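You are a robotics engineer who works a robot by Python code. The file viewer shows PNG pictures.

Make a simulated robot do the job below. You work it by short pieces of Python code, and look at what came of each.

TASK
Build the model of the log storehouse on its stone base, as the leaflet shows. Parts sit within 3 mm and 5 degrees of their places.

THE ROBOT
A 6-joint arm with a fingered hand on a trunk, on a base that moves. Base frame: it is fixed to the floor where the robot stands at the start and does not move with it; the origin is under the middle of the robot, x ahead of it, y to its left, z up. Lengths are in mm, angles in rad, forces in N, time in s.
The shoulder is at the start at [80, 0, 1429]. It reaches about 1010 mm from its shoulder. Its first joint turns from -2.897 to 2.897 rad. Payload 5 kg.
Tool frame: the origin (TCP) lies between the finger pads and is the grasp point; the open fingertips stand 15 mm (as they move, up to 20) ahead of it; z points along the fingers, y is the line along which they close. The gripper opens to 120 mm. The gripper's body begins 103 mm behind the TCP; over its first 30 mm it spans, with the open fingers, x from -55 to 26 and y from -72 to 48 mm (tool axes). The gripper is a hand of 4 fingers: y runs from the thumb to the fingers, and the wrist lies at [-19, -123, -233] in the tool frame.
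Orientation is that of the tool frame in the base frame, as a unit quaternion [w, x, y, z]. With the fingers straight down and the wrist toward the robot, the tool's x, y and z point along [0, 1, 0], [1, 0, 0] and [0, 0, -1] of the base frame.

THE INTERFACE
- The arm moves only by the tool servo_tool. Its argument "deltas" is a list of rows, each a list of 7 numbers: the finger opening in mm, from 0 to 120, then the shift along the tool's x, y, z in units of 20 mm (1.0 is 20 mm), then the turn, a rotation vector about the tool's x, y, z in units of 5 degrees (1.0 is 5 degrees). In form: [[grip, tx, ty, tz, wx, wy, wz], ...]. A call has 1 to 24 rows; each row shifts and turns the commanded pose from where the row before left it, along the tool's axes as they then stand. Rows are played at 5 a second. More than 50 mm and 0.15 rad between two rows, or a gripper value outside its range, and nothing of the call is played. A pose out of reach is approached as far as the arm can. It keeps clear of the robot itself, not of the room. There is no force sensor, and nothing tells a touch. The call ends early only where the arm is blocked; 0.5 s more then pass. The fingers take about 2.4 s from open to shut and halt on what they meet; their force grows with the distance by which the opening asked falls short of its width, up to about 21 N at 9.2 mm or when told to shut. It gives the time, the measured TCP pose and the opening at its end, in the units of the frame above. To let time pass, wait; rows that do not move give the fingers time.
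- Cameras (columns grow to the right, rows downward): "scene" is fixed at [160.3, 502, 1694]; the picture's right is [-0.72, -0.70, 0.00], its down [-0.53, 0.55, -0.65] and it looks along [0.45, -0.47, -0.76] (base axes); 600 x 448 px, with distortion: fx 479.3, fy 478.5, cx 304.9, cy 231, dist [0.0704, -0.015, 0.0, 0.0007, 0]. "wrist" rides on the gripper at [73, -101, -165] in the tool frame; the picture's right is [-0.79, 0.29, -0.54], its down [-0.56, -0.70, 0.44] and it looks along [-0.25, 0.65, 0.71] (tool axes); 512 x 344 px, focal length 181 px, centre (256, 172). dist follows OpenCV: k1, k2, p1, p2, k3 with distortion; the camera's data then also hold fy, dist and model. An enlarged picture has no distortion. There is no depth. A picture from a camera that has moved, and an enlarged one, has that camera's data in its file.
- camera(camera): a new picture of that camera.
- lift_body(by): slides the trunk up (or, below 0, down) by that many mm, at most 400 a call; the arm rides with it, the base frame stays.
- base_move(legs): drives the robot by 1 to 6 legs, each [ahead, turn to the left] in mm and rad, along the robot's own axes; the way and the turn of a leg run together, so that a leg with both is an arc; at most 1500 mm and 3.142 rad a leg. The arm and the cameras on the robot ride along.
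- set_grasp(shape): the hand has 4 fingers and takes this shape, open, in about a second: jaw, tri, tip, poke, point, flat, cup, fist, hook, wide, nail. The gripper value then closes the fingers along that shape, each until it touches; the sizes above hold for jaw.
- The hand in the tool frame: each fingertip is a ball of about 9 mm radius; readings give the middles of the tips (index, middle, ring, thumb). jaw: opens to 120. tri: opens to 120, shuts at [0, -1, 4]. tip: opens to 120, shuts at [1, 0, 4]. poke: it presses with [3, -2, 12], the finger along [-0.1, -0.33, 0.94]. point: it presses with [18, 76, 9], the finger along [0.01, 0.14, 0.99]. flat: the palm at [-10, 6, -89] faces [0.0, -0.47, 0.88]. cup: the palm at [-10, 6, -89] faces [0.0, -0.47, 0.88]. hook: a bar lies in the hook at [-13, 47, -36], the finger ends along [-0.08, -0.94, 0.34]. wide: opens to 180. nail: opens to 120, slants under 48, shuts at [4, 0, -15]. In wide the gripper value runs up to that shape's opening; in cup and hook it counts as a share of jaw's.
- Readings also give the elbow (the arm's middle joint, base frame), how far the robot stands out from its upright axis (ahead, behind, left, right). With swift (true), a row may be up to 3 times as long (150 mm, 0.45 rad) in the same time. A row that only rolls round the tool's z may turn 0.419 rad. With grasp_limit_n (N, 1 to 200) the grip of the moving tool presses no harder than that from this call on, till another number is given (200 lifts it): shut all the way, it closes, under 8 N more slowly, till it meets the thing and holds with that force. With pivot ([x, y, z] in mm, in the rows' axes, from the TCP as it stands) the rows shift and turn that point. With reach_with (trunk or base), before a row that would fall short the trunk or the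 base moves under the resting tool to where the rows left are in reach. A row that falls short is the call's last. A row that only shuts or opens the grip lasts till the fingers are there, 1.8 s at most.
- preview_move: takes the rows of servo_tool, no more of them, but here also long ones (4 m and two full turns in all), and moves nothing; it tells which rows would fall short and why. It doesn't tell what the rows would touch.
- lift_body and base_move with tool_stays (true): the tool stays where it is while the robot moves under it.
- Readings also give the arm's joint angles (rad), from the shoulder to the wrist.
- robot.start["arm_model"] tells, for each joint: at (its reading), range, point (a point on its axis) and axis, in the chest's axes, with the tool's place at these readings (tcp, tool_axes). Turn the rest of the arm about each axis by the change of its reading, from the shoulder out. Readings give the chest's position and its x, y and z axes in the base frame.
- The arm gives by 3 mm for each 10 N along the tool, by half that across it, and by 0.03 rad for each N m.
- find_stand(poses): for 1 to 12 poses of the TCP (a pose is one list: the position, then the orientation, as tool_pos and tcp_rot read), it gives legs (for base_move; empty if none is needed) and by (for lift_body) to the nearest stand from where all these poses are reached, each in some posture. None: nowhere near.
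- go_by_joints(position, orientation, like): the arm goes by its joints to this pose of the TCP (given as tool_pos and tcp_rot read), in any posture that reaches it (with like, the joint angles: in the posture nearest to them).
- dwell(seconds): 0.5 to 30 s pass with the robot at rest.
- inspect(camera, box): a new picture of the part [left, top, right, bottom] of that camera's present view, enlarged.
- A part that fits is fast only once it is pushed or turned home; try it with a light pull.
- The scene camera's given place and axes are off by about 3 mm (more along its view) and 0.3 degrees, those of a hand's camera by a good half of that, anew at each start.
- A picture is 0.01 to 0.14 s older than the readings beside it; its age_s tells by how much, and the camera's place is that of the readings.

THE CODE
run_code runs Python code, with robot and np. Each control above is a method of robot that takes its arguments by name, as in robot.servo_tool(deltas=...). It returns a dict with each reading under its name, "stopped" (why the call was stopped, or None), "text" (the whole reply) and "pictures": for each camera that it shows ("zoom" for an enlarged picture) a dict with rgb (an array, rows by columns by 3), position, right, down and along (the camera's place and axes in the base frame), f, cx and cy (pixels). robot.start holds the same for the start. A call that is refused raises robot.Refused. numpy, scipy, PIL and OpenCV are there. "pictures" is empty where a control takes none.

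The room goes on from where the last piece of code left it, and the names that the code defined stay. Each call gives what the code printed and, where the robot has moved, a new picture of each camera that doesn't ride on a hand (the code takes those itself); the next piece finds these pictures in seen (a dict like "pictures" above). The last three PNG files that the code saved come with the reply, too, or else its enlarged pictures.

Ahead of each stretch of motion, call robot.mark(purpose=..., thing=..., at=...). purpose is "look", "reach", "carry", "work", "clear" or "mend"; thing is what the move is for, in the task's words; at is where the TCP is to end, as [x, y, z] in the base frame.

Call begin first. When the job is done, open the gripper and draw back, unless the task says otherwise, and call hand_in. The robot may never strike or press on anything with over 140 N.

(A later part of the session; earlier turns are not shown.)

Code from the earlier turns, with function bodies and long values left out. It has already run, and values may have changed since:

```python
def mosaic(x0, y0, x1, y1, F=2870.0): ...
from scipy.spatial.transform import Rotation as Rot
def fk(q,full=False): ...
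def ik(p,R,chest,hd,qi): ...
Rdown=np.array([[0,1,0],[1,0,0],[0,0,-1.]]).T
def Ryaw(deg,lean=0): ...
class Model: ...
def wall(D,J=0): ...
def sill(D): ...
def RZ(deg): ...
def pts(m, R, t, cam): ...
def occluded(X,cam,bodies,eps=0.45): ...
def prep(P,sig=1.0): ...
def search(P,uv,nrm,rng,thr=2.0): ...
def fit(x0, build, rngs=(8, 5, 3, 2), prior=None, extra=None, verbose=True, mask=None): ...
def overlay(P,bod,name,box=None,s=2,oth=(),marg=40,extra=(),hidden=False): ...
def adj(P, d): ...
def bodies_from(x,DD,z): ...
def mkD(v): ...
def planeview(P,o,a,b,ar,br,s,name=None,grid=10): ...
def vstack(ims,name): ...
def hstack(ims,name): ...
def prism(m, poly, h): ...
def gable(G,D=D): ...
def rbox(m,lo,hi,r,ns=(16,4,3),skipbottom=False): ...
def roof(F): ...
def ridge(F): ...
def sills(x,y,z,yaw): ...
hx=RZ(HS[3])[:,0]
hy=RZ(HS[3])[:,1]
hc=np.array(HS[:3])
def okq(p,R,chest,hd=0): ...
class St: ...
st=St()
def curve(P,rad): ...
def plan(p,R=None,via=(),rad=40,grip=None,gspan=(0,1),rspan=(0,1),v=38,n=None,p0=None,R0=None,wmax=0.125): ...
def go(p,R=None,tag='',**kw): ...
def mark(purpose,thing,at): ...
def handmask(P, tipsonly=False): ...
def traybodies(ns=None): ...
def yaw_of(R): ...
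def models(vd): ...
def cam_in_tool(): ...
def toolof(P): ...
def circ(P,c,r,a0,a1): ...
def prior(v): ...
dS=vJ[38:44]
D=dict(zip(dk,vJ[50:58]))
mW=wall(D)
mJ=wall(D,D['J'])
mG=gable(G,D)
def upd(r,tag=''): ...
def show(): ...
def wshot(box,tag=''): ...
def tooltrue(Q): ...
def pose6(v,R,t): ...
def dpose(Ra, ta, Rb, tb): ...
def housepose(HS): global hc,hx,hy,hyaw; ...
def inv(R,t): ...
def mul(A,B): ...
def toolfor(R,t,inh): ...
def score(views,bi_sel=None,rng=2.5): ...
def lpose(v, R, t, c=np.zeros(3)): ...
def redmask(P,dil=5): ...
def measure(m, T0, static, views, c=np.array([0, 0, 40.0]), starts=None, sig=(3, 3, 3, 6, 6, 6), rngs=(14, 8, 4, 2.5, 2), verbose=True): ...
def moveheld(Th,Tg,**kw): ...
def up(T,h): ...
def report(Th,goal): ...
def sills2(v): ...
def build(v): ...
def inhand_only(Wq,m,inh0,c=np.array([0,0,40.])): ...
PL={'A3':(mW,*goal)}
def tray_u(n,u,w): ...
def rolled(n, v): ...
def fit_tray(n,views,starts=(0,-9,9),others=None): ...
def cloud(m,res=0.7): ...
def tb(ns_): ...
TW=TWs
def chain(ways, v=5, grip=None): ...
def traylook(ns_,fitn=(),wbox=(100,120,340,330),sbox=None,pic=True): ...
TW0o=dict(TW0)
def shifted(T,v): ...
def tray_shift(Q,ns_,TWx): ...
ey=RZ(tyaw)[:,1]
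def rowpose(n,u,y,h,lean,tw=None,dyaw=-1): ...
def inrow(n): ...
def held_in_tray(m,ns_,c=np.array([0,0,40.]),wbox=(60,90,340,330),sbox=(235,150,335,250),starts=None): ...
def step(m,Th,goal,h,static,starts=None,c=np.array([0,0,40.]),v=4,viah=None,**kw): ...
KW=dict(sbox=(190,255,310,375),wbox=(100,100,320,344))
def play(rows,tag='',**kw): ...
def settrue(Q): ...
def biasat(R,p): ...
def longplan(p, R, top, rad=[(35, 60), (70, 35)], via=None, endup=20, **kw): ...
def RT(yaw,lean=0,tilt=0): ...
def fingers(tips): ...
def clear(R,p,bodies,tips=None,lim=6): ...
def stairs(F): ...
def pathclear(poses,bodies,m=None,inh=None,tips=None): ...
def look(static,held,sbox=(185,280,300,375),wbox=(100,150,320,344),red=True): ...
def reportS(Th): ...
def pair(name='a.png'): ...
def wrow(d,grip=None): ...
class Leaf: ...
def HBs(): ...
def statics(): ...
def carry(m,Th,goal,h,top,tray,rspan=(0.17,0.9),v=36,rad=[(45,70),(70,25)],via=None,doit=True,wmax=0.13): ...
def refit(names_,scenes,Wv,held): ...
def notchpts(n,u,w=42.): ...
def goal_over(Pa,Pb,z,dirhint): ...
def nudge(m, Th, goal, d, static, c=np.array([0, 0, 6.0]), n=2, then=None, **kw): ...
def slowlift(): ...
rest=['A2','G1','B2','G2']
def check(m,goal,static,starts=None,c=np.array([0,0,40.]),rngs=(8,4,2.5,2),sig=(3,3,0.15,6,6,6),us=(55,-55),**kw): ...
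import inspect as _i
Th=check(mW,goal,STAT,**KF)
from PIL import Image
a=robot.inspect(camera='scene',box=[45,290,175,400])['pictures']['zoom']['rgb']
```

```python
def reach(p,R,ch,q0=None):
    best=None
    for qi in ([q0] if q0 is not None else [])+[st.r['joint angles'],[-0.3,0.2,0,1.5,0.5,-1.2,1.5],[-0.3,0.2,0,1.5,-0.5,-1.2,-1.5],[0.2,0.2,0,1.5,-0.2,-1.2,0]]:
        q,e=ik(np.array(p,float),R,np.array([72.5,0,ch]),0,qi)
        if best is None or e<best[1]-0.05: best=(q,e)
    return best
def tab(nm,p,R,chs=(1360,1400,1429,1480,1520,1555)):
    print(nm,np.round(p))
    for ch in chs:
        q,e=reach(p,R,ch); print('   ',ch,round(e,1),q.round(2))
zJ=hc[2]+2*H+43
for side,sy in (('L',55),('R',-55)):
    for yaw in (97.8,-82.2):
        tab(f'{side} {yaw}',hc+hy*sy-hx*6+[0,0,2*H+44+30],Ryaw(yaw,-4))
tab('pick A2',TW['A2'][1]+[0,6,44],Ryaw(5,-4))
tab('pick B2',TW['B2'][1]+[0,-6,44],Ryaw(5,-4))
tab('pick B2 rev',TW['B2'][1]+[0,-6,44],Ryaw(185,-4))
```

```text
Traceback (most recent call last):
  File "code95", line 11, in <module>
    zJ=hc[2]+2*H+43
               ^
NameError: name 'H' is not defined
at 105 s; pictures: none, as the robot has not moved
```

```python
print(D); HH=23.8
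for side,sy in (('L',55),('R',-55)):
    for yaw in (97.8,-82.2):
        tab(f'{side} {yaw}',hc+hy*sy-hx*6+[0,0,2*HH+44+30],Ryaw(yaw,-4))
tab('pick A2',TW['A2'][1]+[0,6,44],Ryaw(5,-4))
tab('pick B2',TW['B2'][1]+[0,-6,44],Ryaw(5,-4))
tab('pick B2 rev',TW['B2'][1]+[0,-6,44],Ryaw(185,-4))
```

```text
{'T': np.float64(15.808767023958447), 'H': np.float64(23.766413344549267), 'Lh': np.float64(76.87127147684703), 'S': np.float64(54.95944929470733), 'Nw': np.float64(17.31865617939119), 'r': np.float64(3.507645627511816), 'J': np.float64(24.963660723740794), 'nd': np.float64(11.603477813137207)}
L 97.8 [608. 288. 917.]
    1360 0.0 [-0.3   0.43  0.    1.67  0.74 -1.86 -1.1 ]
    1400 0.0 [-0.3   0.39  0.    1.6   0.72 -1.78 -1.17]
    1429 0.0 [-0.3   0.37  0.    1.54  0.71 -1.72 -1.22]
    1480 0.0 [-0.3   0.35  0.    1.42  0.71 -1.62 -1.32]
    1520 0.0 [-0.3   0.35  0.    1.31  0.7  -1.53 -1.39]
    1555 0.0 [-0.3   0.36  0.    1.19  0.71 -1.45 -1.46]
L -82.2 [608. 288. 917.]
    1360 70.7 [-0.81  0.46  0.    1.5  -0.81 -2.01  1.79]
    1400 52.9 [-0.8   0.49  0.    1.35 -0.74 -2.01  1.88]
    1429 38.0 [-0.8   0.53  0.    1.23 -0.69 -2.01  1.95]
    1480 7.0 [-0.79  0.57  0.    1.05 -0.62 -2.01  2.06]
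    1520 0.0 [-0.79  0.59  0.    0.92 -0.59 -1.93  2.14]
    1555 0.0 [-0.79  0.62  0.    0.75 -0.56 -1.81  2.21]
R 97.8 [623. 179. 917.]
    1360 0.0 [-0.09  0.41  0.    1.69  0.8  -1.99 -1.24]
    1400 0.0 [-0.09  0.38  0.    1.62  0.77 -1.92 -1.31]
    1429 0.0 [-0.09  0.36  0.    1.56  0.75 -1.86 -1.37]
    1480 0.0 [-0.09  0.33  0.    1.45  0.73 -1.76 -1.47]
    1520 0.0 [-0.09  0.33  0.    1.33  0.72 -1.67 -1.55]
    1555 0.0 [-0.09  0.34  0.    1.22  0.72 -1.59 -1.62]
R -82.2 [623. 179. 917.]
    1360 57.2 [-0.64  0.33  0.    1.72 -0.85 -2.01  1.58]
    1400 41.5 [-0.64  0.34  0.    1.62 -0.8  -2.01  1.67]
    1429 29.0 [-0.63  0.35  0.    1.53 -0.76 -2.01  1.73]
    1480 4.1 [-0.63  0.39  0.    1.36 -0.7  -2.01  1.84]
    1520 0.0 [-0.63  0.4   0.    1.23 -0.67 -1.93  1.92]
    1555 0.0 [-0.63  0.41  0.    1.11 -0.64 -1.85  1.99]
pick A2 [771. -43. 802.]
    1360 0.0 [ 0.15  0.28  0.    1.55  0.18 -1.13 -0.26]
    1400 0.0 [ 0.15  0.27  0.    1.44  0.19 -1.01 -0.28]
    1429 0.0 [ 0.15  0.27  0.    1.35  0.2  -0.93 -0.3 ]
    1480 0.0 [ 0.15  0.29  0.    1.17  0.23 -0.77 -0.35]
    1520 0.0 [ 0.15  0.33  0.    1.    0.27 -0.64 -0.4 ]
    1555 0.0 [ 0.15  0.38  0.    0.79  0.33 -0.5  -0.48]
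pick B2 [ 793. -244.  802.]
    1360 0.0 [ 0.5   0.51  0.    1.18  0.42 -1.1  -0.67]
    1400 0.0 [ 0.5   0.52  0.    1.05  0.45 -0.99 -0.72]
    1429 0.0 [ 0.5   0.53  0.    0.94  0.48 -0.9  -0.78]
    1480 0.0 [ 0.5   0.6   0.    0.65  0.58 -0.72 -0.93]
    1520 5.8 [ 0.5   0.76  0.    0.21  0.86 -0.48 -1.26]
    1555 25.8 [ 0.48  0.72  0.    0.21  0.93 -0.4  -1.33]
pick B2 rev [ 793. -244.  802.]
    1360 73.5 [ 0.27  1.08  0.    0.21 -0.24 -1.67  2.77]
    1400 83.6 [ 0.27  1.03  0.    0.21 -0.24 -1.58  2.78]
    1429 91.6 [ 0.27  1.    0.    0.21 -0.23 -1.52  2.78]
    1480 107.4 [ 0.28  0.94  0.    0.21 -0.23 -1.41  2.79]
    1520 121.3 [ 0.28  0.89  0.    0.21 -0.23 -1.32  2.8 ]
    1555 134.7 [ 0.28  0.85  0.    0.21 -0.23 -1.24  2.8 ]
at 105 s; pictures: none, as the robot has not moved
```

```python
Rh,ph=rowpose('A2',6.5,0,41+24,-4,dyaw=-1)
mark('clear','door wall (step 3)',st.p+[0,0,24])
rows=[[18,0,0,0,0,0,0],[24,0,0,0,0,0,0],[24,0,0,0,0,0,0]]+chain([(st.R,st.p+[0,0,8]),(st.R,st.p+[0,0,24])],v=17,grip=24)
play(rows,'release')
mark('reach','jettied side wall (step 4)',rowpose('A2',6.5,0,41,-4)[1])
rows=longplan(ph,Rh,912,rad=[(22,60),(80,35)],v=38)
o=pathclear(plan.poses,{**HBs(),**tb(rest)}); print(o)
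if min(o.values(),default=99)>4:
    play(rows,'to A2'); st.pred=st.next
    Wv=traylook(rest,['A2'],wbox=(100,100,400,344),sbox=(235,150,335,255))
    print(inrow('A2'))
```

```text
t 107.1 p [566.66 224.96 885.67] read-cam [ 0.04 -0.76 -0.07] zyx [ 3.47 -5.36 -0.49] grip 23.9 tips [[1.2, 21.2, 4.9], [-10.5, -4.1, -55.8], [-32.3, -8.6, -65.7], [-0.7, -21.0, 2.1]] q [-0.627, -0.084, 0.0, 2.025, -0.391, -1.311, 0.545] chest [72.5, -0.1, 1429.3]
cam-chain [-0.8  -1.98  0.03] [-0.26 -0.41 -0.37]
16 every row is in reach bias [-2.31 -4.16  2.31]
{'i-B3': 21.8, 't-B3': 19.1, 'i-A2': 16.0, 't-A2': 9.3}
t 110.8 p [771.76 -43.72 825.13] read-cam [1.04 0.12 0.87] zyx [ 5.72 -4.38 -0.27] grip 23.9 tips [[1.2, 21.2, 4.9], [-10.5, -4.1, -55.8], [-32.3, -8.6, -65.7], [-0.7, -21.0, 2.1]] q [0.159, 0.271, 0.0, 1.421, 0.195, -0.993, -0.304] chest [72.5, -0.1, 1429.3]
cam-chain [-1.38 -3.21  0.88] [-0.37 -0.29  0.01]
tile (344, 512, 3) 1087.9 -352.3 -688.4 314.6666666666667 286.6666666666667
n 262 rms 0.38 per view [(0, 0, 67), (0, 1, 157), (0, 2, 32)]
cam [ 0.99 -1.47  0.13 -1.69 -0.8  -0.53] [0.3  0.32 0.17 1.13 1.04 0.36]
visual-chain [-0.38 -3.17  1.88] [-0.4  -0.18 -0.  ]
tool vs commanded [ 1.92  0.99 -0.43] [-0.26 -0.29 -0.05]
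A2 201 245 [ 0.36  0.27 -0.03 -0.01]
[ 7.24  2.04 64.56]
at 111 s; pictures: scene, a.png
```

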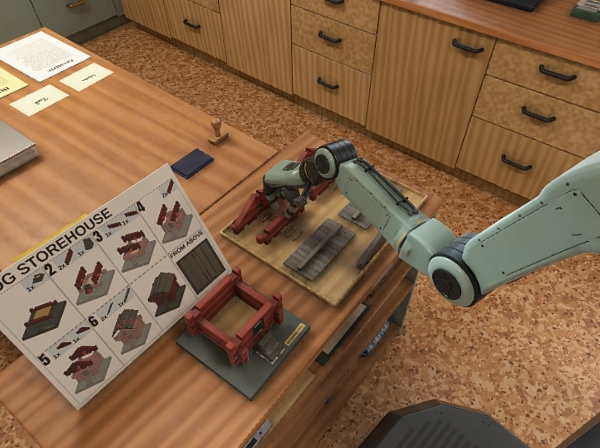

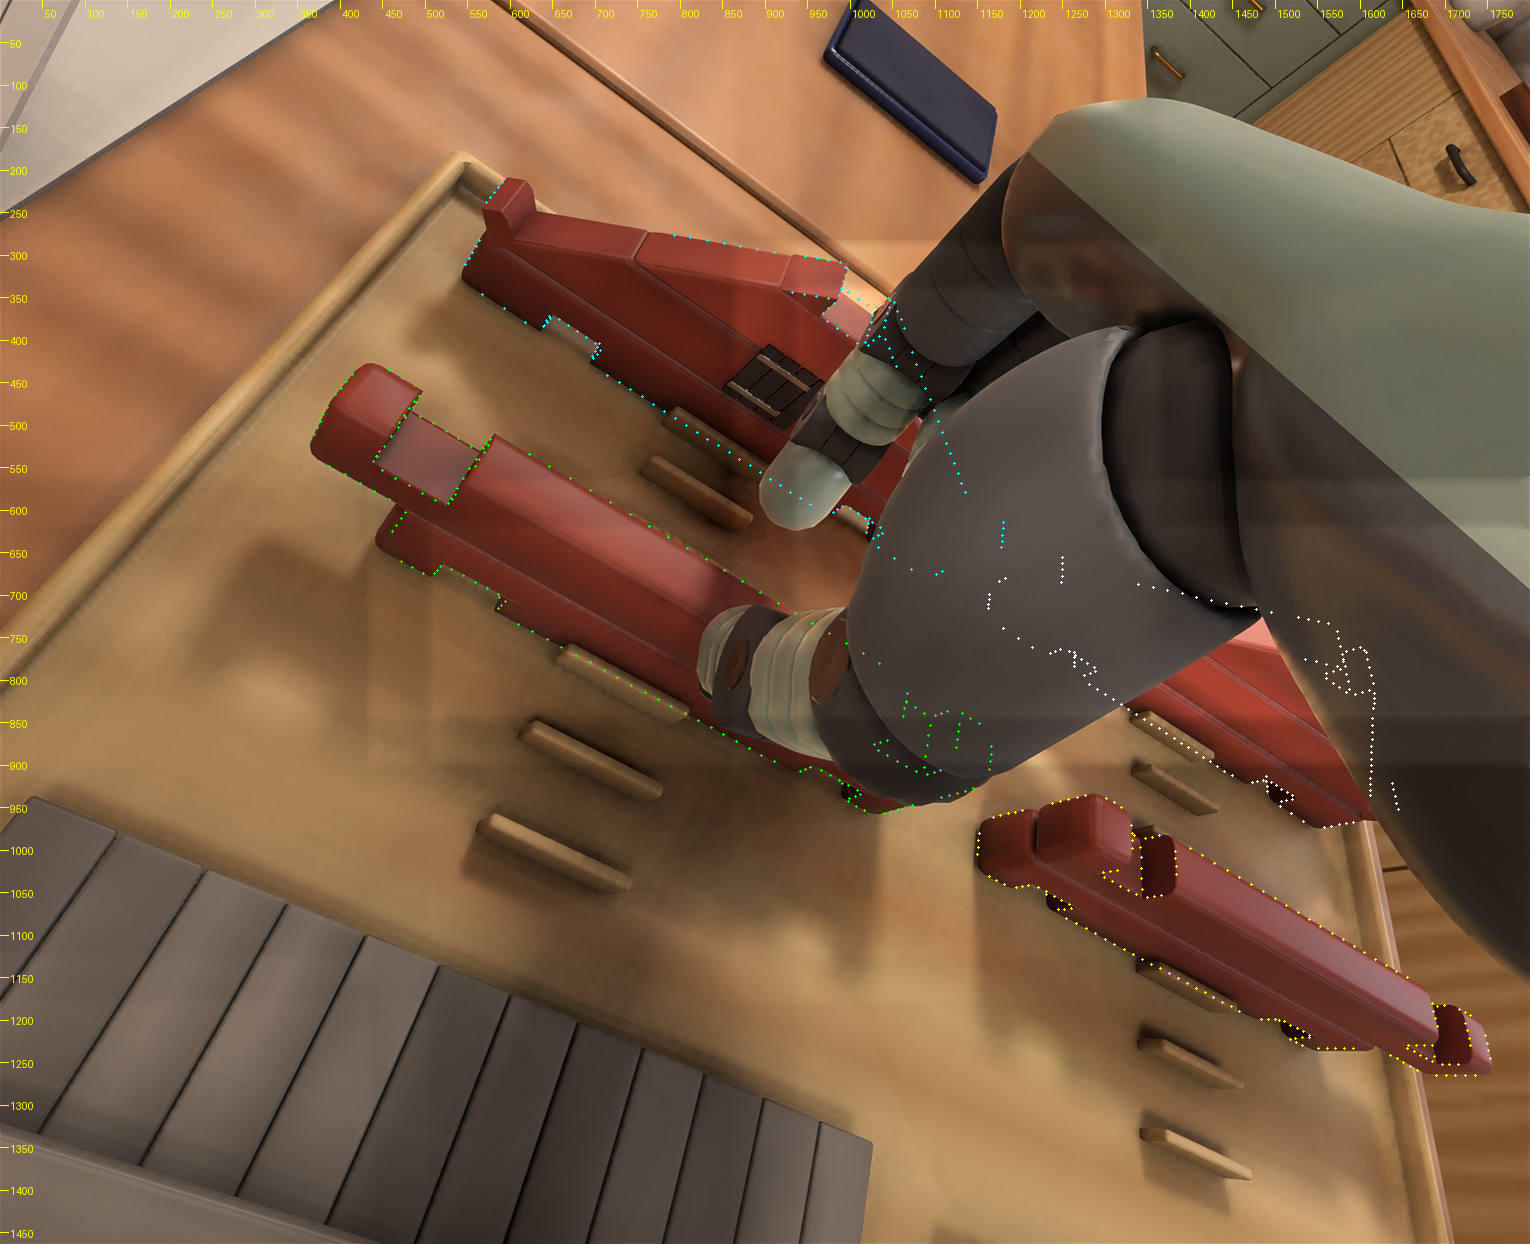

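```python
SH=adj(mosaic(180,260,305,380),dS); SH['mask']=~redmask(SH)
refit(['B3','B1'],[(SH,[])],None,[])
for k,v in PL.items(): print(k, round(hx@(v[2]-hc),2), round(hy@(v[2]-hc),2), round(v[2][2]-hc[2],2), np.round(np.degrees(Rot.from_matrix(v[1]).as_euler('ZYX')),2))
overlay(SH,[PL[k] for k in PL if k!='ST'],'z1.png',box=[0,0,SH['rgb'].shape[1],SH['rgb'].shape[0]],s=1.5)
TW0o['A2']=TW['A2']
R,p=rowpose('A2',6.5-1.0,1.0,41-1.0,-4,dyaw=-1.5)
play(chain([(R,p+[0,0,12]),(R,p)],v=7),'down')
Wv=traylook(rest,['A2'],wbox=(100,100,400,344)); print(inrow('A2'), clear(st.R,st.p,tb(rest)))
```

```text
n 307 rms 0.42 per view [(0, 0, 144), (0, 1, 145)]
[0. 0. 0. 0. 0. 0.]
B3 [-0.29 -0.05  0.09 -1.7   0.22 -0.04] sd [0.14 0.16 0.28 0.2  0.12 0.07]
B1 [-0.13  0.76  0.08 -0.08  0.01 -0.46] sd [0.14 0.17 0.28 0.17 0.11 0.08]
A3 0.45 55.11 0.06 [-171.87    0.33   -0.22]
A1 0.68 -55.69 -0.03 [-172.13    0.11    0.27]
ST -89.55 -1.1 -25.6 [7.83 0.   0.  ]
B1 54.86 0.01 24.02 [97.54  0.06  0.14]
B3 -55.22 -0.7 23.87 [96.95 -0.02 -0.02]
t 112.0 p [768.73 -44.68 800.61] read-cam [ 1.17 -0.02  1.09] zyx [ 5.14 -3.93  0.16] grip 23.9 tips [[1.2, 21.2, 4.9], [-10.5, -4.1, -55.8], [-32.3, -8.6, -65.7], [-0.7, -21.0, 2.1]] q [0.162, 0.271, 0.0, 1.349, 0.204, -0.93, -0.312] chest [72.7, -0.2, 1429.3]
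cam-chain [-3.2  -2.8   0.93] [-0.24 -0.1  -0.09]
tile (344, 512, 3) 1087.9 -352.3 -688.4 314.6666666666667 286.6666666666667
n 226 rms 0.41 per view [(0, 0, 68), (0, 1, 132), (0, 2, 20)]
cam [ 2.14 -1.71  0.41  0.18  0.49 -0.78] [0.31 0.33 0.14 1.23 1.15 0.36]
visual-chain [-1.1  -3.54  2.77] [-0.29 -0.12 -0.07]
tool vs commanded [-0.79 -0.2   0.88] [ 0.11  0.07 -0.06]
A2 72 94 [0.36 0.19 0.01 0.02]
[ 5.4   0.19 40.89] {'i-A2': 5.3, 't-A2': 2.1}
at 112 s; pictures: scene, z1.png, a.png
```

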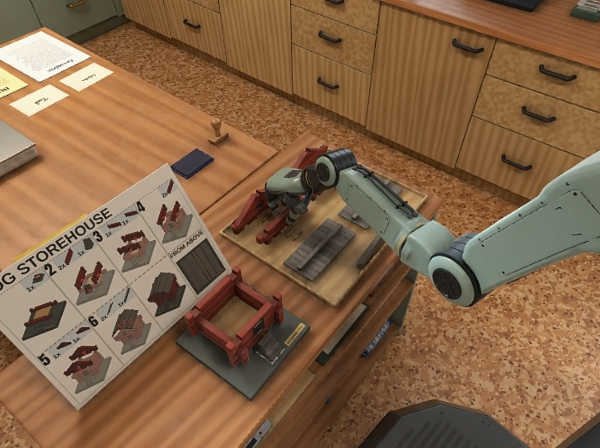

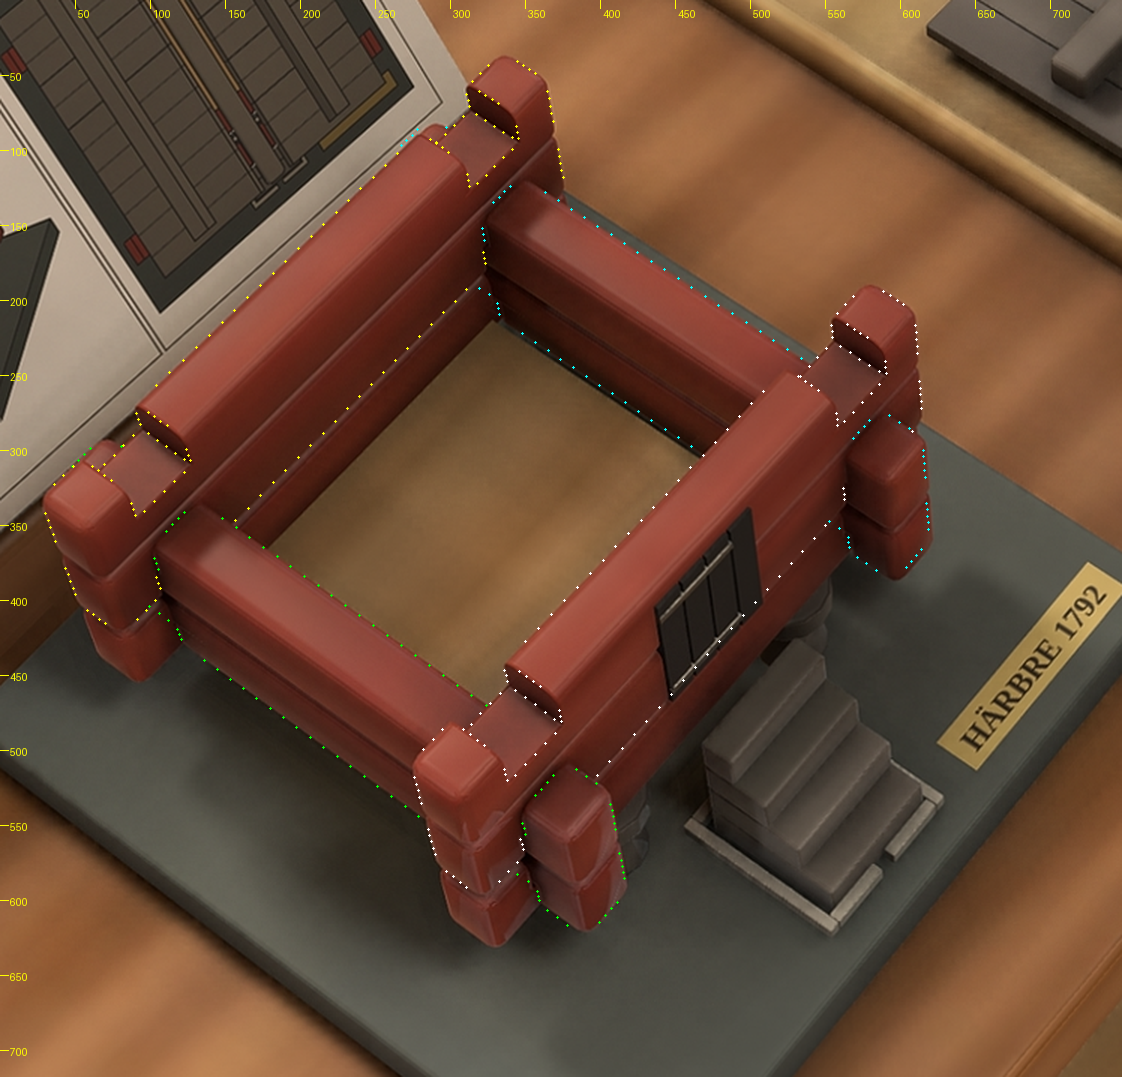

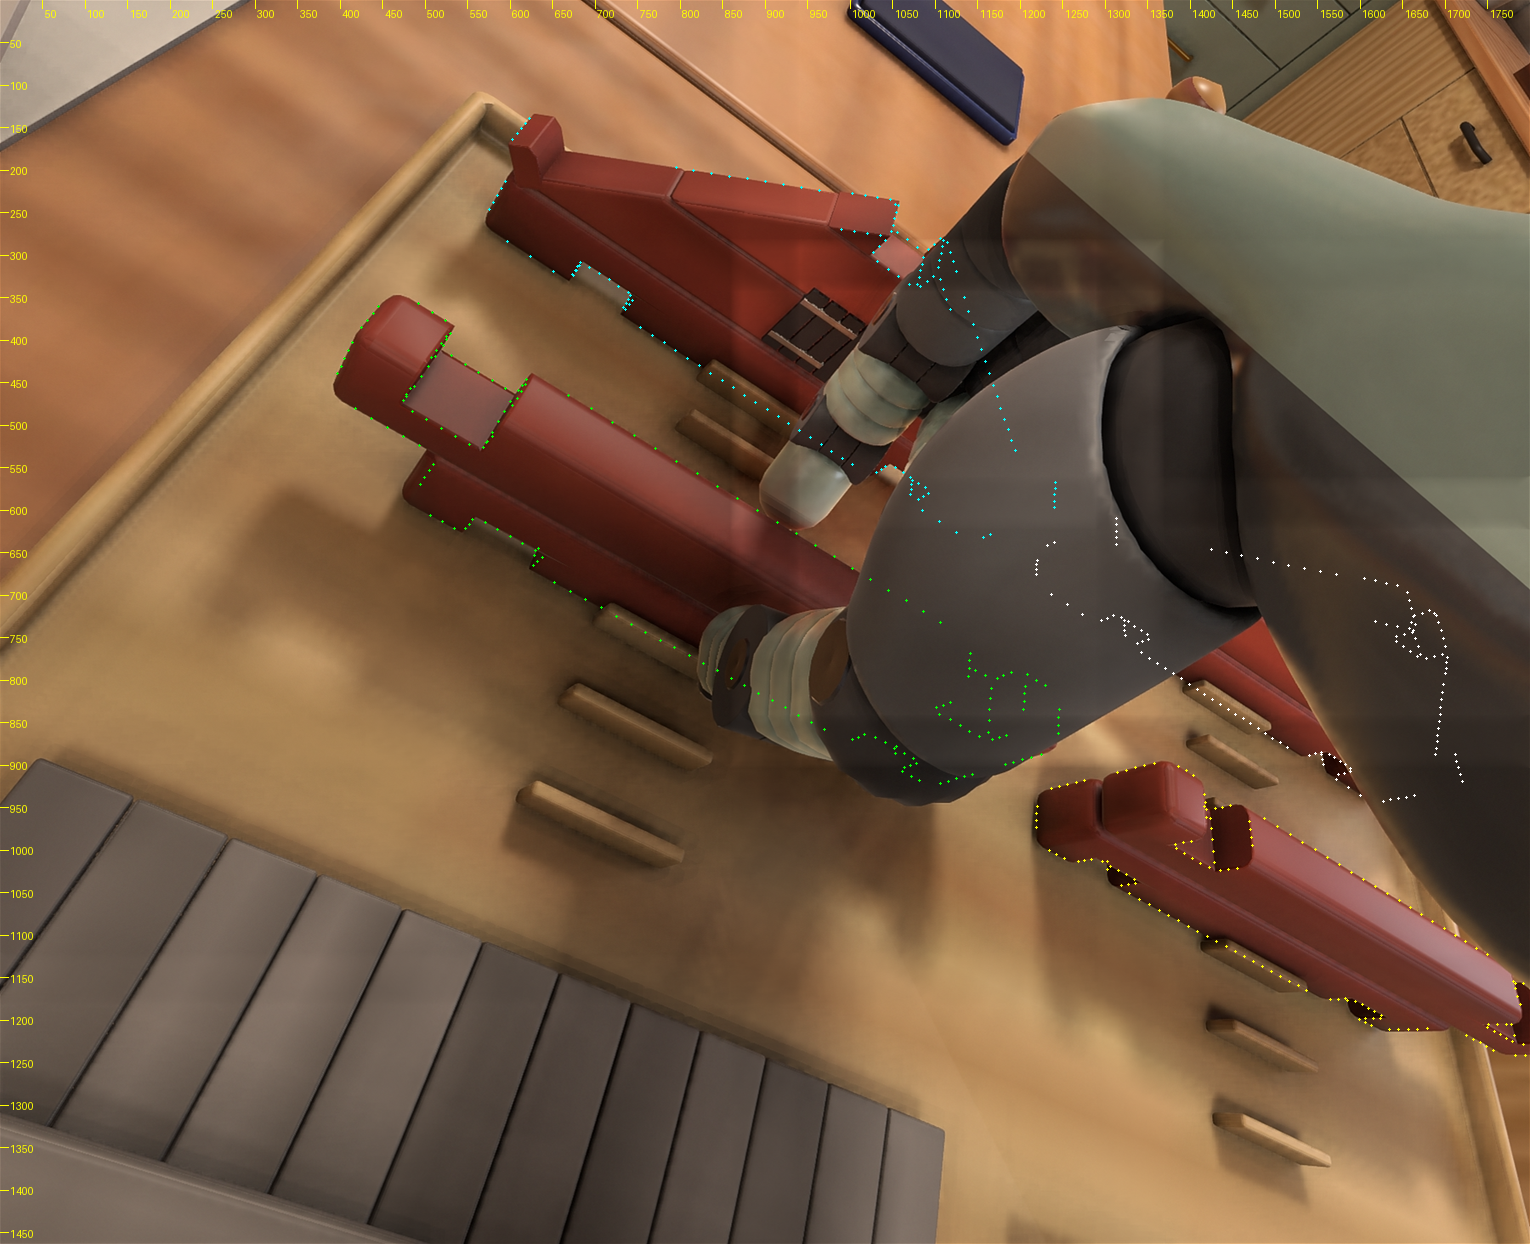

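```python
play([[17,*(st.R.T@(ey*0.6)/20),0,0,0],[3,0,0,0,0,0,0],[3,0,0,0,0,0,0]],'close',grasp_limit_n=12)
st.p,st.R=tooltrue(Wv); st.p=st.p+ey*0.6
st.inh=mul(inv(st.R,st.p),TW['A2'])
Pa,Pb=notchpts('B3',55),notchpts('B1',55)
goal=goal_over(Pa,Pb,hc[2]+2*HH,-hx); print(goal[1], hx@(goal[1]-hc), hy@(goal[1]-hc))
mark('carry','jettied side wall (step 4)',toolfor(*goal,st.inh)[1])
slowlift()
rest=['G1','B2','G2']
Th=held_in_tray(mJ,rest,wbox=(100,100,400,344),sbox=(235,150,335,255))
print('vs tray pose',dpose(*Th,*TW['A2']),'in hand',dpose(*mul(inv(st.R,st.p),Th),*st.inh))
```

```text
t 113.9 p [768.43 -44.63 800.43] read-cam [ 1.27 -0.07  1.17] zyx [ 5.14 -3.93  0.15] grip 12.5 tips [[2.1, 13.9, 5.4], [-10.8, -3.8, -64.6], [-32.5, -6.9, -74.0], [0.2, -14.9, 2.4]] q [0.162, 0.271, 0.0, 1.349, 0.204, -0.93, -0.312] chest [72.6, -0.2, 1429.3]
cam-chain [-3.42 -3.34  0.75] [-0.26 -0.11 -0.09]
notch distance 109.63
[614.56 288.93 843.17] 0.42934387511256256 54.66314301812226
t 115.2 p [770.08 -44.98 815.98] read-cam [-0.98 -0.22 -0.48] zyx [ 5.23 -4.01 -0.01] grip 12.5 tips [[2.1, 13.9, 5.4], [-11.1, -3.2, -68.9], [-33.0, -5.2, -78.0], [0.2, -14.9, 2.4]] q [0.164, 0.267, 0.0, 1.396, 0.199, -0.974, -0.304] chest [72.6, -0.2, 1429.3]
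cam-chain [-1.81 -3.61  1.3 ] [-0.41 -0.2  -0.01]
tile (344, 512, 3) 1087.9 -352.3 -688.4 314.6666666666667 286.6666666666667
n 258 rms 0.4 per view [(0, 0, 71), (0, 1, 156), (0, 2, 25)]
cam [ 0.62  0.96  0.4  -0.31 -0.22  1.4 ]
visual-chain [-1.99 -4.7   0.84] [-0.35 -0.19 -0.07]
tool vs commanded [-0.87 -1.24 -1.93] [-0.06 -0.07 -0.  ]
   [ 0.51  0.22  1.15 -1.31  0.38  2.1 ] 178.5 215
   [ 0.51  0.22  1.15 -1.31  0.38  2.1 ] 178.5 215
   [ 0.51  0.22  1.15 -1.31  0.38  2.11] 178.5 215
   [ 0.51  0.22  1.15 -1.31  0.38  2.11] 178.5 215
sd [0.04 0.12 0.16 0.16 0.11 0.08]
vs tray pose [-0.92  0.26 14.23 -1.38  0.45  2.1 ] in hand [ 0.27 -0.7   1.16 -1.31  0.38  2.11]
at 115 s; pictures: scene, a.png
```

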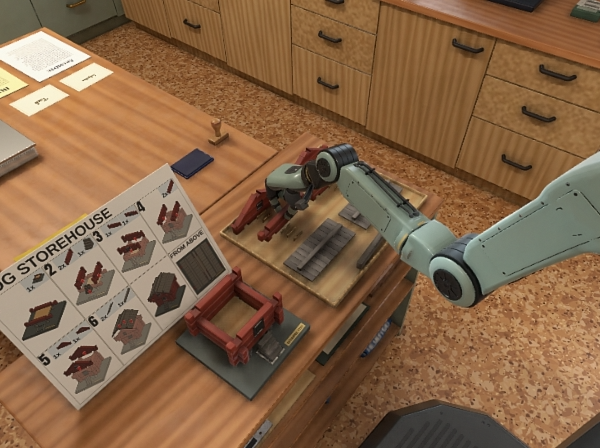

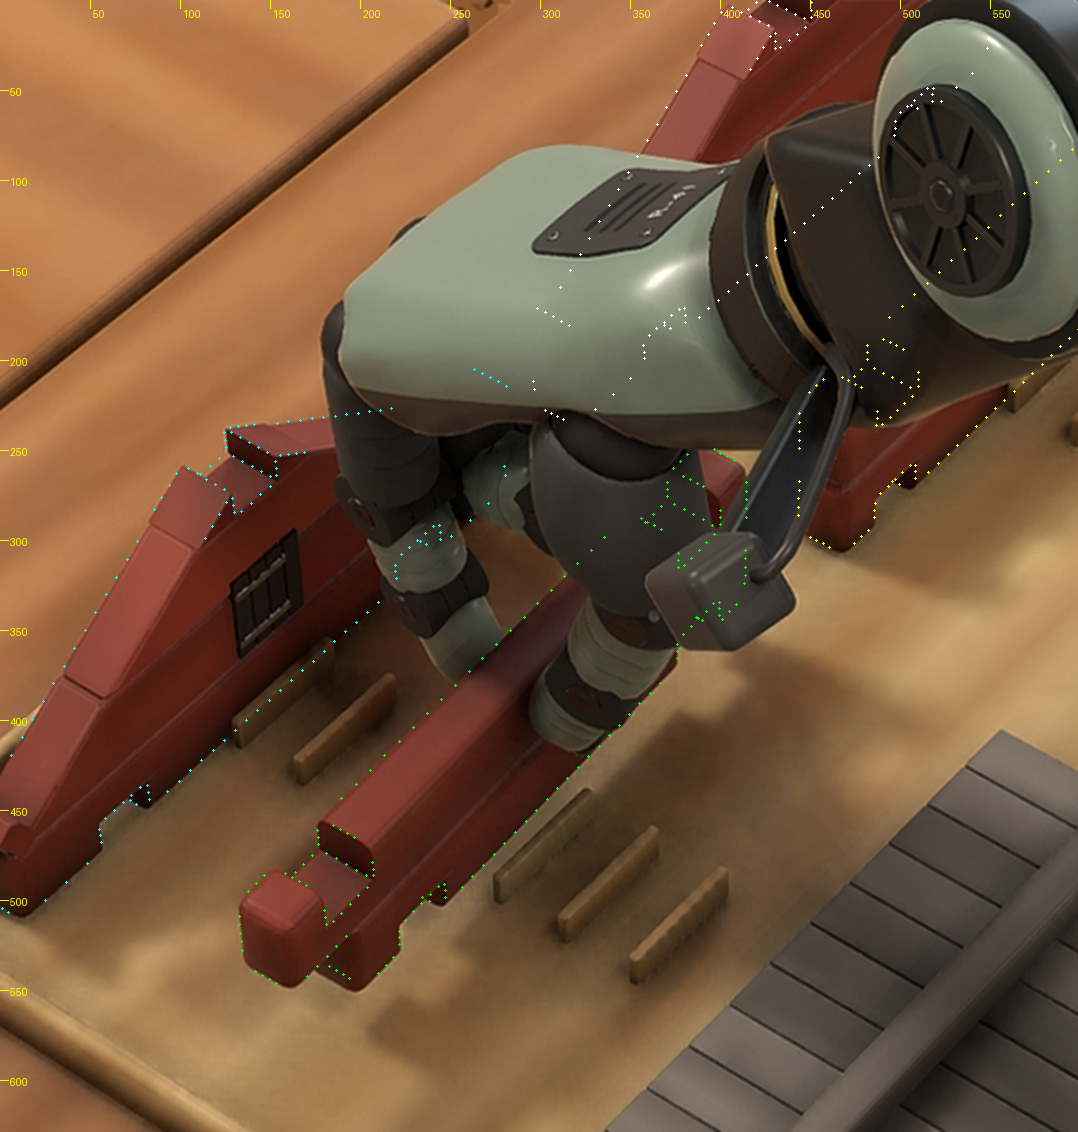

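```python
STAT=statics()
if carry(mJ,Th,goal,29,935,rest,rspan=(0.15,0.88)):
    print(KW)
    Th=check(mJ,goal,STAT,sig=(3,3,3,6,6,6),sbox=(175,255,300,375),wbox=(90,110,340,344))
```

```text
23 every row is in reach bias [ 0.63 -0.24  0.66]
{'part-B1': 8.2, 'part-B3': 8.3}
t 120.1 p [611.21 286.15 916.64] read-cam [-2.31 -0.75 -2.04] zyx [94.54 -2.45  0.21] grip 12.2 tips [[2.1, 13.9, 5.4], [-11.1, -3.2, -68.9], [-33.0, -5.2, -78.0], [-0.1, -15.3, 3.0]] q [-0.304, 0.358, 0.0, 1.567, 0.677, -1.707, -1.169] chest [72.8, -0.1, 1429.3]
cam-chain [ 1.21 -3.52  1.83] [-0.35 -0.25 -0.2 ]
{'sbox': (190, 255, 310, 375), 'wbox': (100, 100, 320, 344)}
tile (344, 512, 3) 1087.9 7.8 -688.4 254.66666666666669 286.6666666666667
wrist fit 263 371 [-0.53 -1.26  1.79  2.65 -0.33  0.32] sd [0.25 0.23 0.14 0.9  0.91 0.75]
visual-chain [ 0.02 -1.24  1.05] [-0.24 -0.18 -0.12]
tool vs commanded [-0.61 -1.    0.39] [-0.04 -0.16  0.1 ]
   [ 0.31 -0.3  -0.28  0.01 -0.1  -1.61] 156.0 189
sd [0.04 0.09 0.15 0.13 0.12 0.07]
held vs goal [ 1.01  0.66 29.12  0.08  0.06 -1.52]
 notch 55 [ 0.99 -0.8  29.07]
 notch -55 [ 1.03  2.11 29.18]
in hand change [ 0.38 -0.29 -0.28  0.01 -0.1  -1.61]
at 120 s; pictures: scene, a.png
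```

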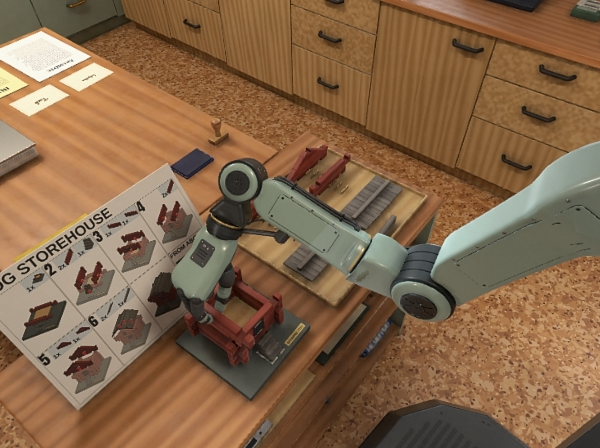

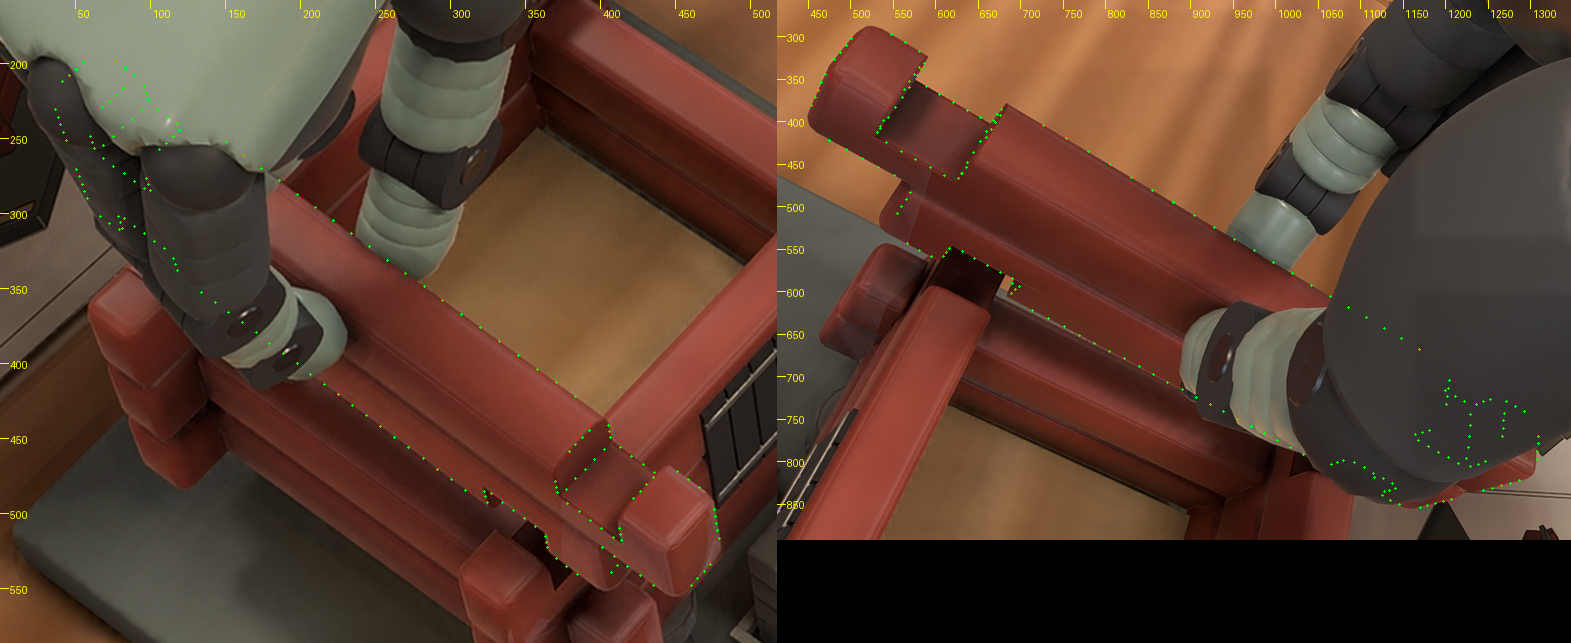

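```python
KL=dict(sbox=(175,255,300,375),wbox=(90,110,340,344))
Th=step(mJ,Th,goal,15,STAT,viah=22,v=4,sig=(3,3,1,6,6,6),**KL)
```

```text
t 121.3 p [613.47 288.18 900.56] read-cam [-1.87 -0.48 -0.66] zyx [95.88 -2.48  0.31] grip 12.2 tips [[2.1, 13.9, 5.4], [-11.1, -3.2, -68.9], [-33.0, -5.2, -78.0], [-0.1, -15.3, 3.0]] q [-0.305, 0.365, 0.0, 1.513, 0.679, -1.684, -1.216] chest [72.7, -0.1, 1429.3]
cam-chain [ 2.57 -2.2  -0.13] [-0.4  -0.22 -0.37]
tile (344, 512, 3) 1087.9 7.8 -688.4 254.66666666666669 286.6666666666667
wrist fit 225 309 [-0.31 -1.37  0.51  2.5   1.68 -0.95] sd [0.24 0.23 0.15 0.98 0.94 0.79]
visual-chain [ 1.56 -0.58  0.38] [-0.24 -0.27 -0.3 ]
tool vs commanded [ 1.5   0.73 -0.67] [-0.   -0.1  -0.18]
   [ 0.01  0.06 -0.19  0.19 -0.09 -0.08] 160.2 191
sd [0.04 0.09 0.14 0.14 0.11 0.07]
held vs goal [-1.59 -0.29 14.15  0.2   0.   -0.25]
 notch 55 [-1.59 -0.56 14.15]
 notch -55 [-1.59 -0.07 14.16]
in hand change [ 0.07  0.19 -0.19  0.19 -0.09 -0.08]
at 121 s; pictures: scene, a.png
```

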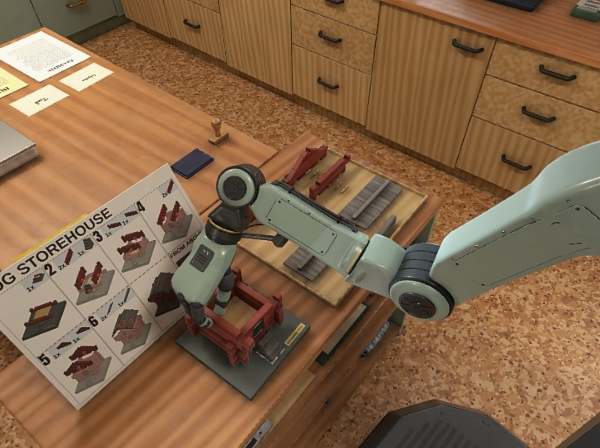

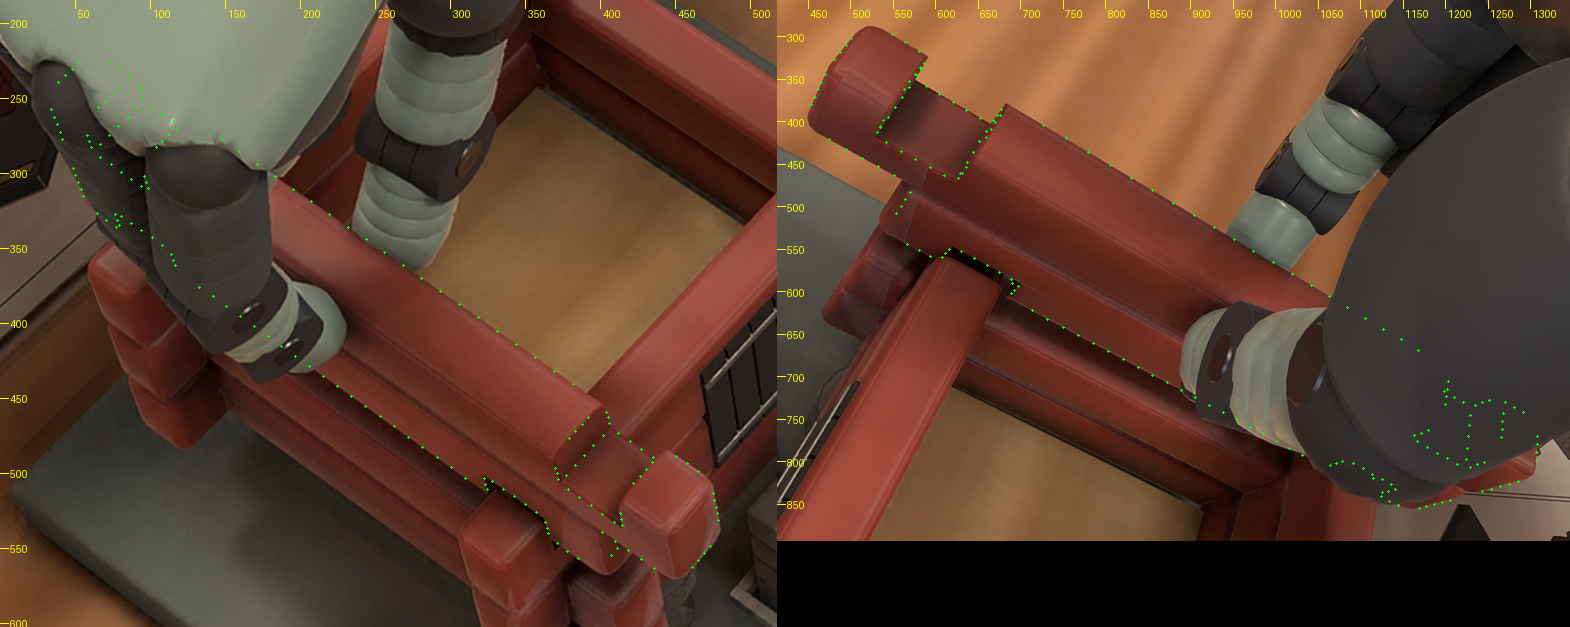

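```python
Th=nudge(mJ,Th,goal,[1.5,0.25,-0.5,0,0,0.2],STAT,n=1,then=-7,sig=(3,3,1,6,6,6),**KL)
```

```text
t 122.5 p [611.99 287.52 892.84] read-cam [-1.79 -1.52 -0.04] zyx [96.32 -2.54  0.34] grip 12.2 tips [[2.1, 13.9, 5.4], [-11.1, -3.2, -68.9], [-33.0, -5.2, -78.0], [-0.1, -15.3, 3.0]] q [-0.304, 0.36, 0.0, 1.496, 0.679, -1.672, -1.237] chest [72.5, 0.1, 1429.3]
cam-chain [ 2.56 -2.41 -0.35] [-0.34 -0.19 -0.12]
tile (344, 512, 3) 1087.9 7.8 -688.4 254.66666666666669 286.6666666666667
wrist fit 176 285 [-0.18 -0.86  0.61  4.54 -0.3   0.72] sd [0.27 0.24 0.15 0.98 1.07 0.93]
visual-chain [ 1.39 -0.85 -0.21] [-0.15 -0.06  0.  ]
tool vs commanded [-0.21 -0.25 -0.58] [0.09 0.21 0.3 ]
   [ 0.07 -0.16 -0.32  0.1  -0.07 -0.11] 126.5 179
sd [0.05 0.09 0.16 0.15 0.14 0.07]
held vs goal [ 0.42 -0.03  5.74  0.18 -0.27  0.13]
 notch 55 [0.4  0.07 6.  ]
 notch -55 [ 0.4  -0.17  5.49]
in hand change [ 0.12 -0.09 -0.32  0.1  -0.07 -0.11]
at 122 s; pictures: scene, a.png
```

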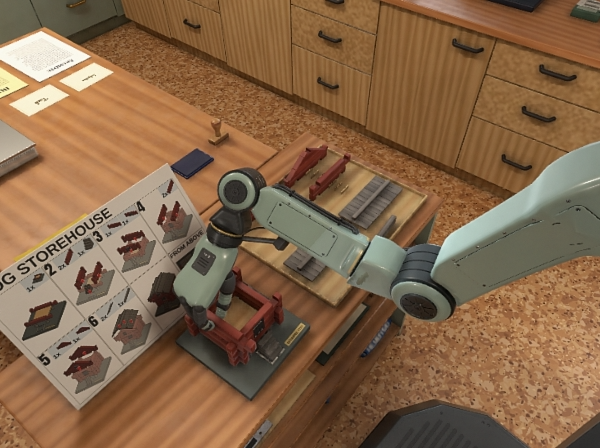

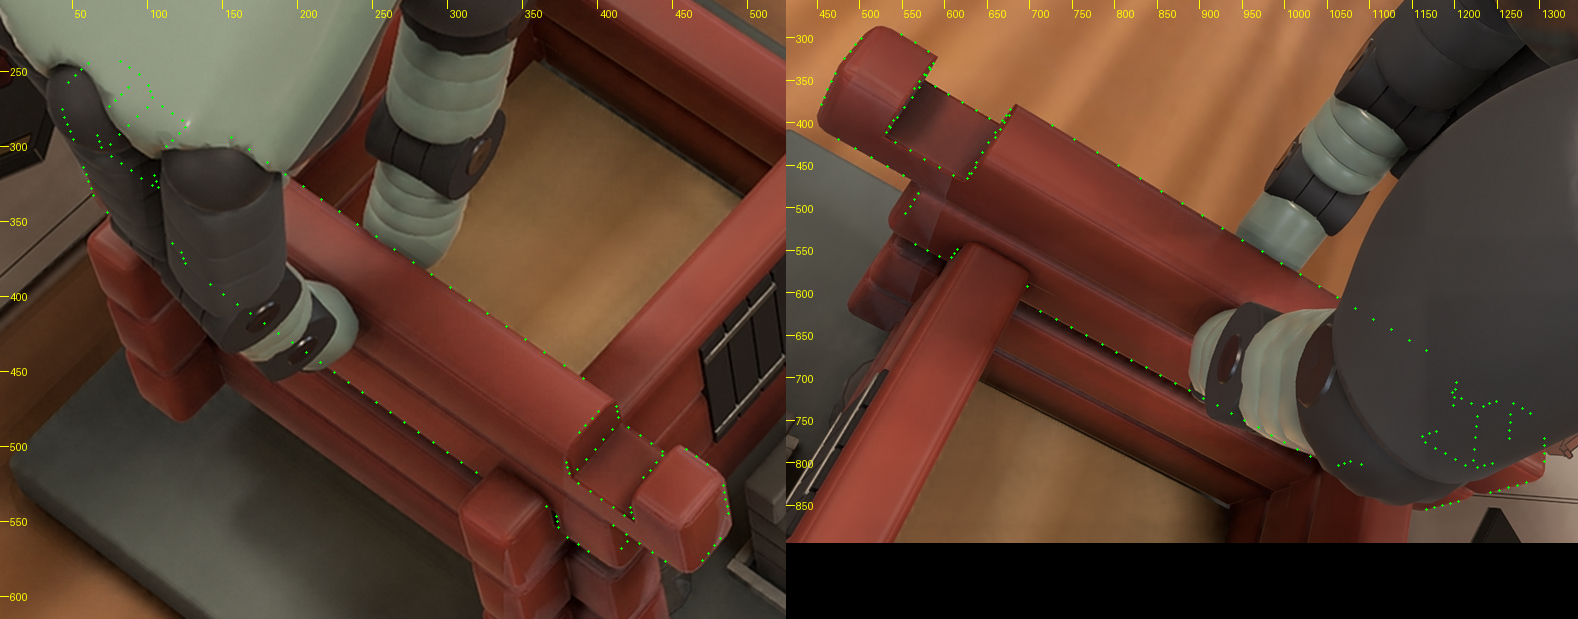

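```python
st.inh=mul(inv(st.R,st.p),Th)
play(chain([(st.R,st.p+[0,0,-6.3])],v=3.2))
Th=check(mJ,goal,STAT,sig=(3,3,1,6,6,6),**KL)
```

```text
t 123.3 p [610.92 286.31 885.93] read-cam [-2.32 -0.81 -0.73] zyx [96.36 -2.48  0.17] grip 12.2 tips [[2.1, 13.9, 5.4], [-11.1, -3.2, -68.9], [-33.0, -5.2, -78.0], [-0.1, -15.3, 3.0]] q [-0.304, 0.356, 0.0, 1.487, 0.679, -1.662, -1.246] chest [72.6, -0.1, 1429.3]
cam-chain [ 1.51 -3.63 -0.96] [-0.39 -0.36 -0.1 ]
tile (344, 512, 3) 1087.9 7.8 -688.4 254.66666666666669 286.6666666666667
wrist fit 175 281 [ 1.42 -1.33  0.29  4.52 -0.61  2.35] sd [0.26 0.23 0.14 0.96 1.02 0.94]
visual-chain [ 1.09 -1.49  0.44] [-0.19 -0.16 -0.03]
tool vs commanded [-0.31 -0.63  0.65] [-0.04 -0.1  -0.03]
   [ 0.02  0.03  0.49 -0.29  0.32 -0.17] 124.9 172
sd [0.04 0.1  0.16 0.15 0.14 0.07]
held vs goal [ 0.54  0.41  0.59 -0.05  0.14 -0.07]
 notch 55 [0.56 0.35 0.45]
 notch -55 [0.56 0.48 0.73]
in hand change [-0.21 -0.18  0.5  -0.29  0.32 -0.17]
at 123 s; pictures: scene, a.png
```

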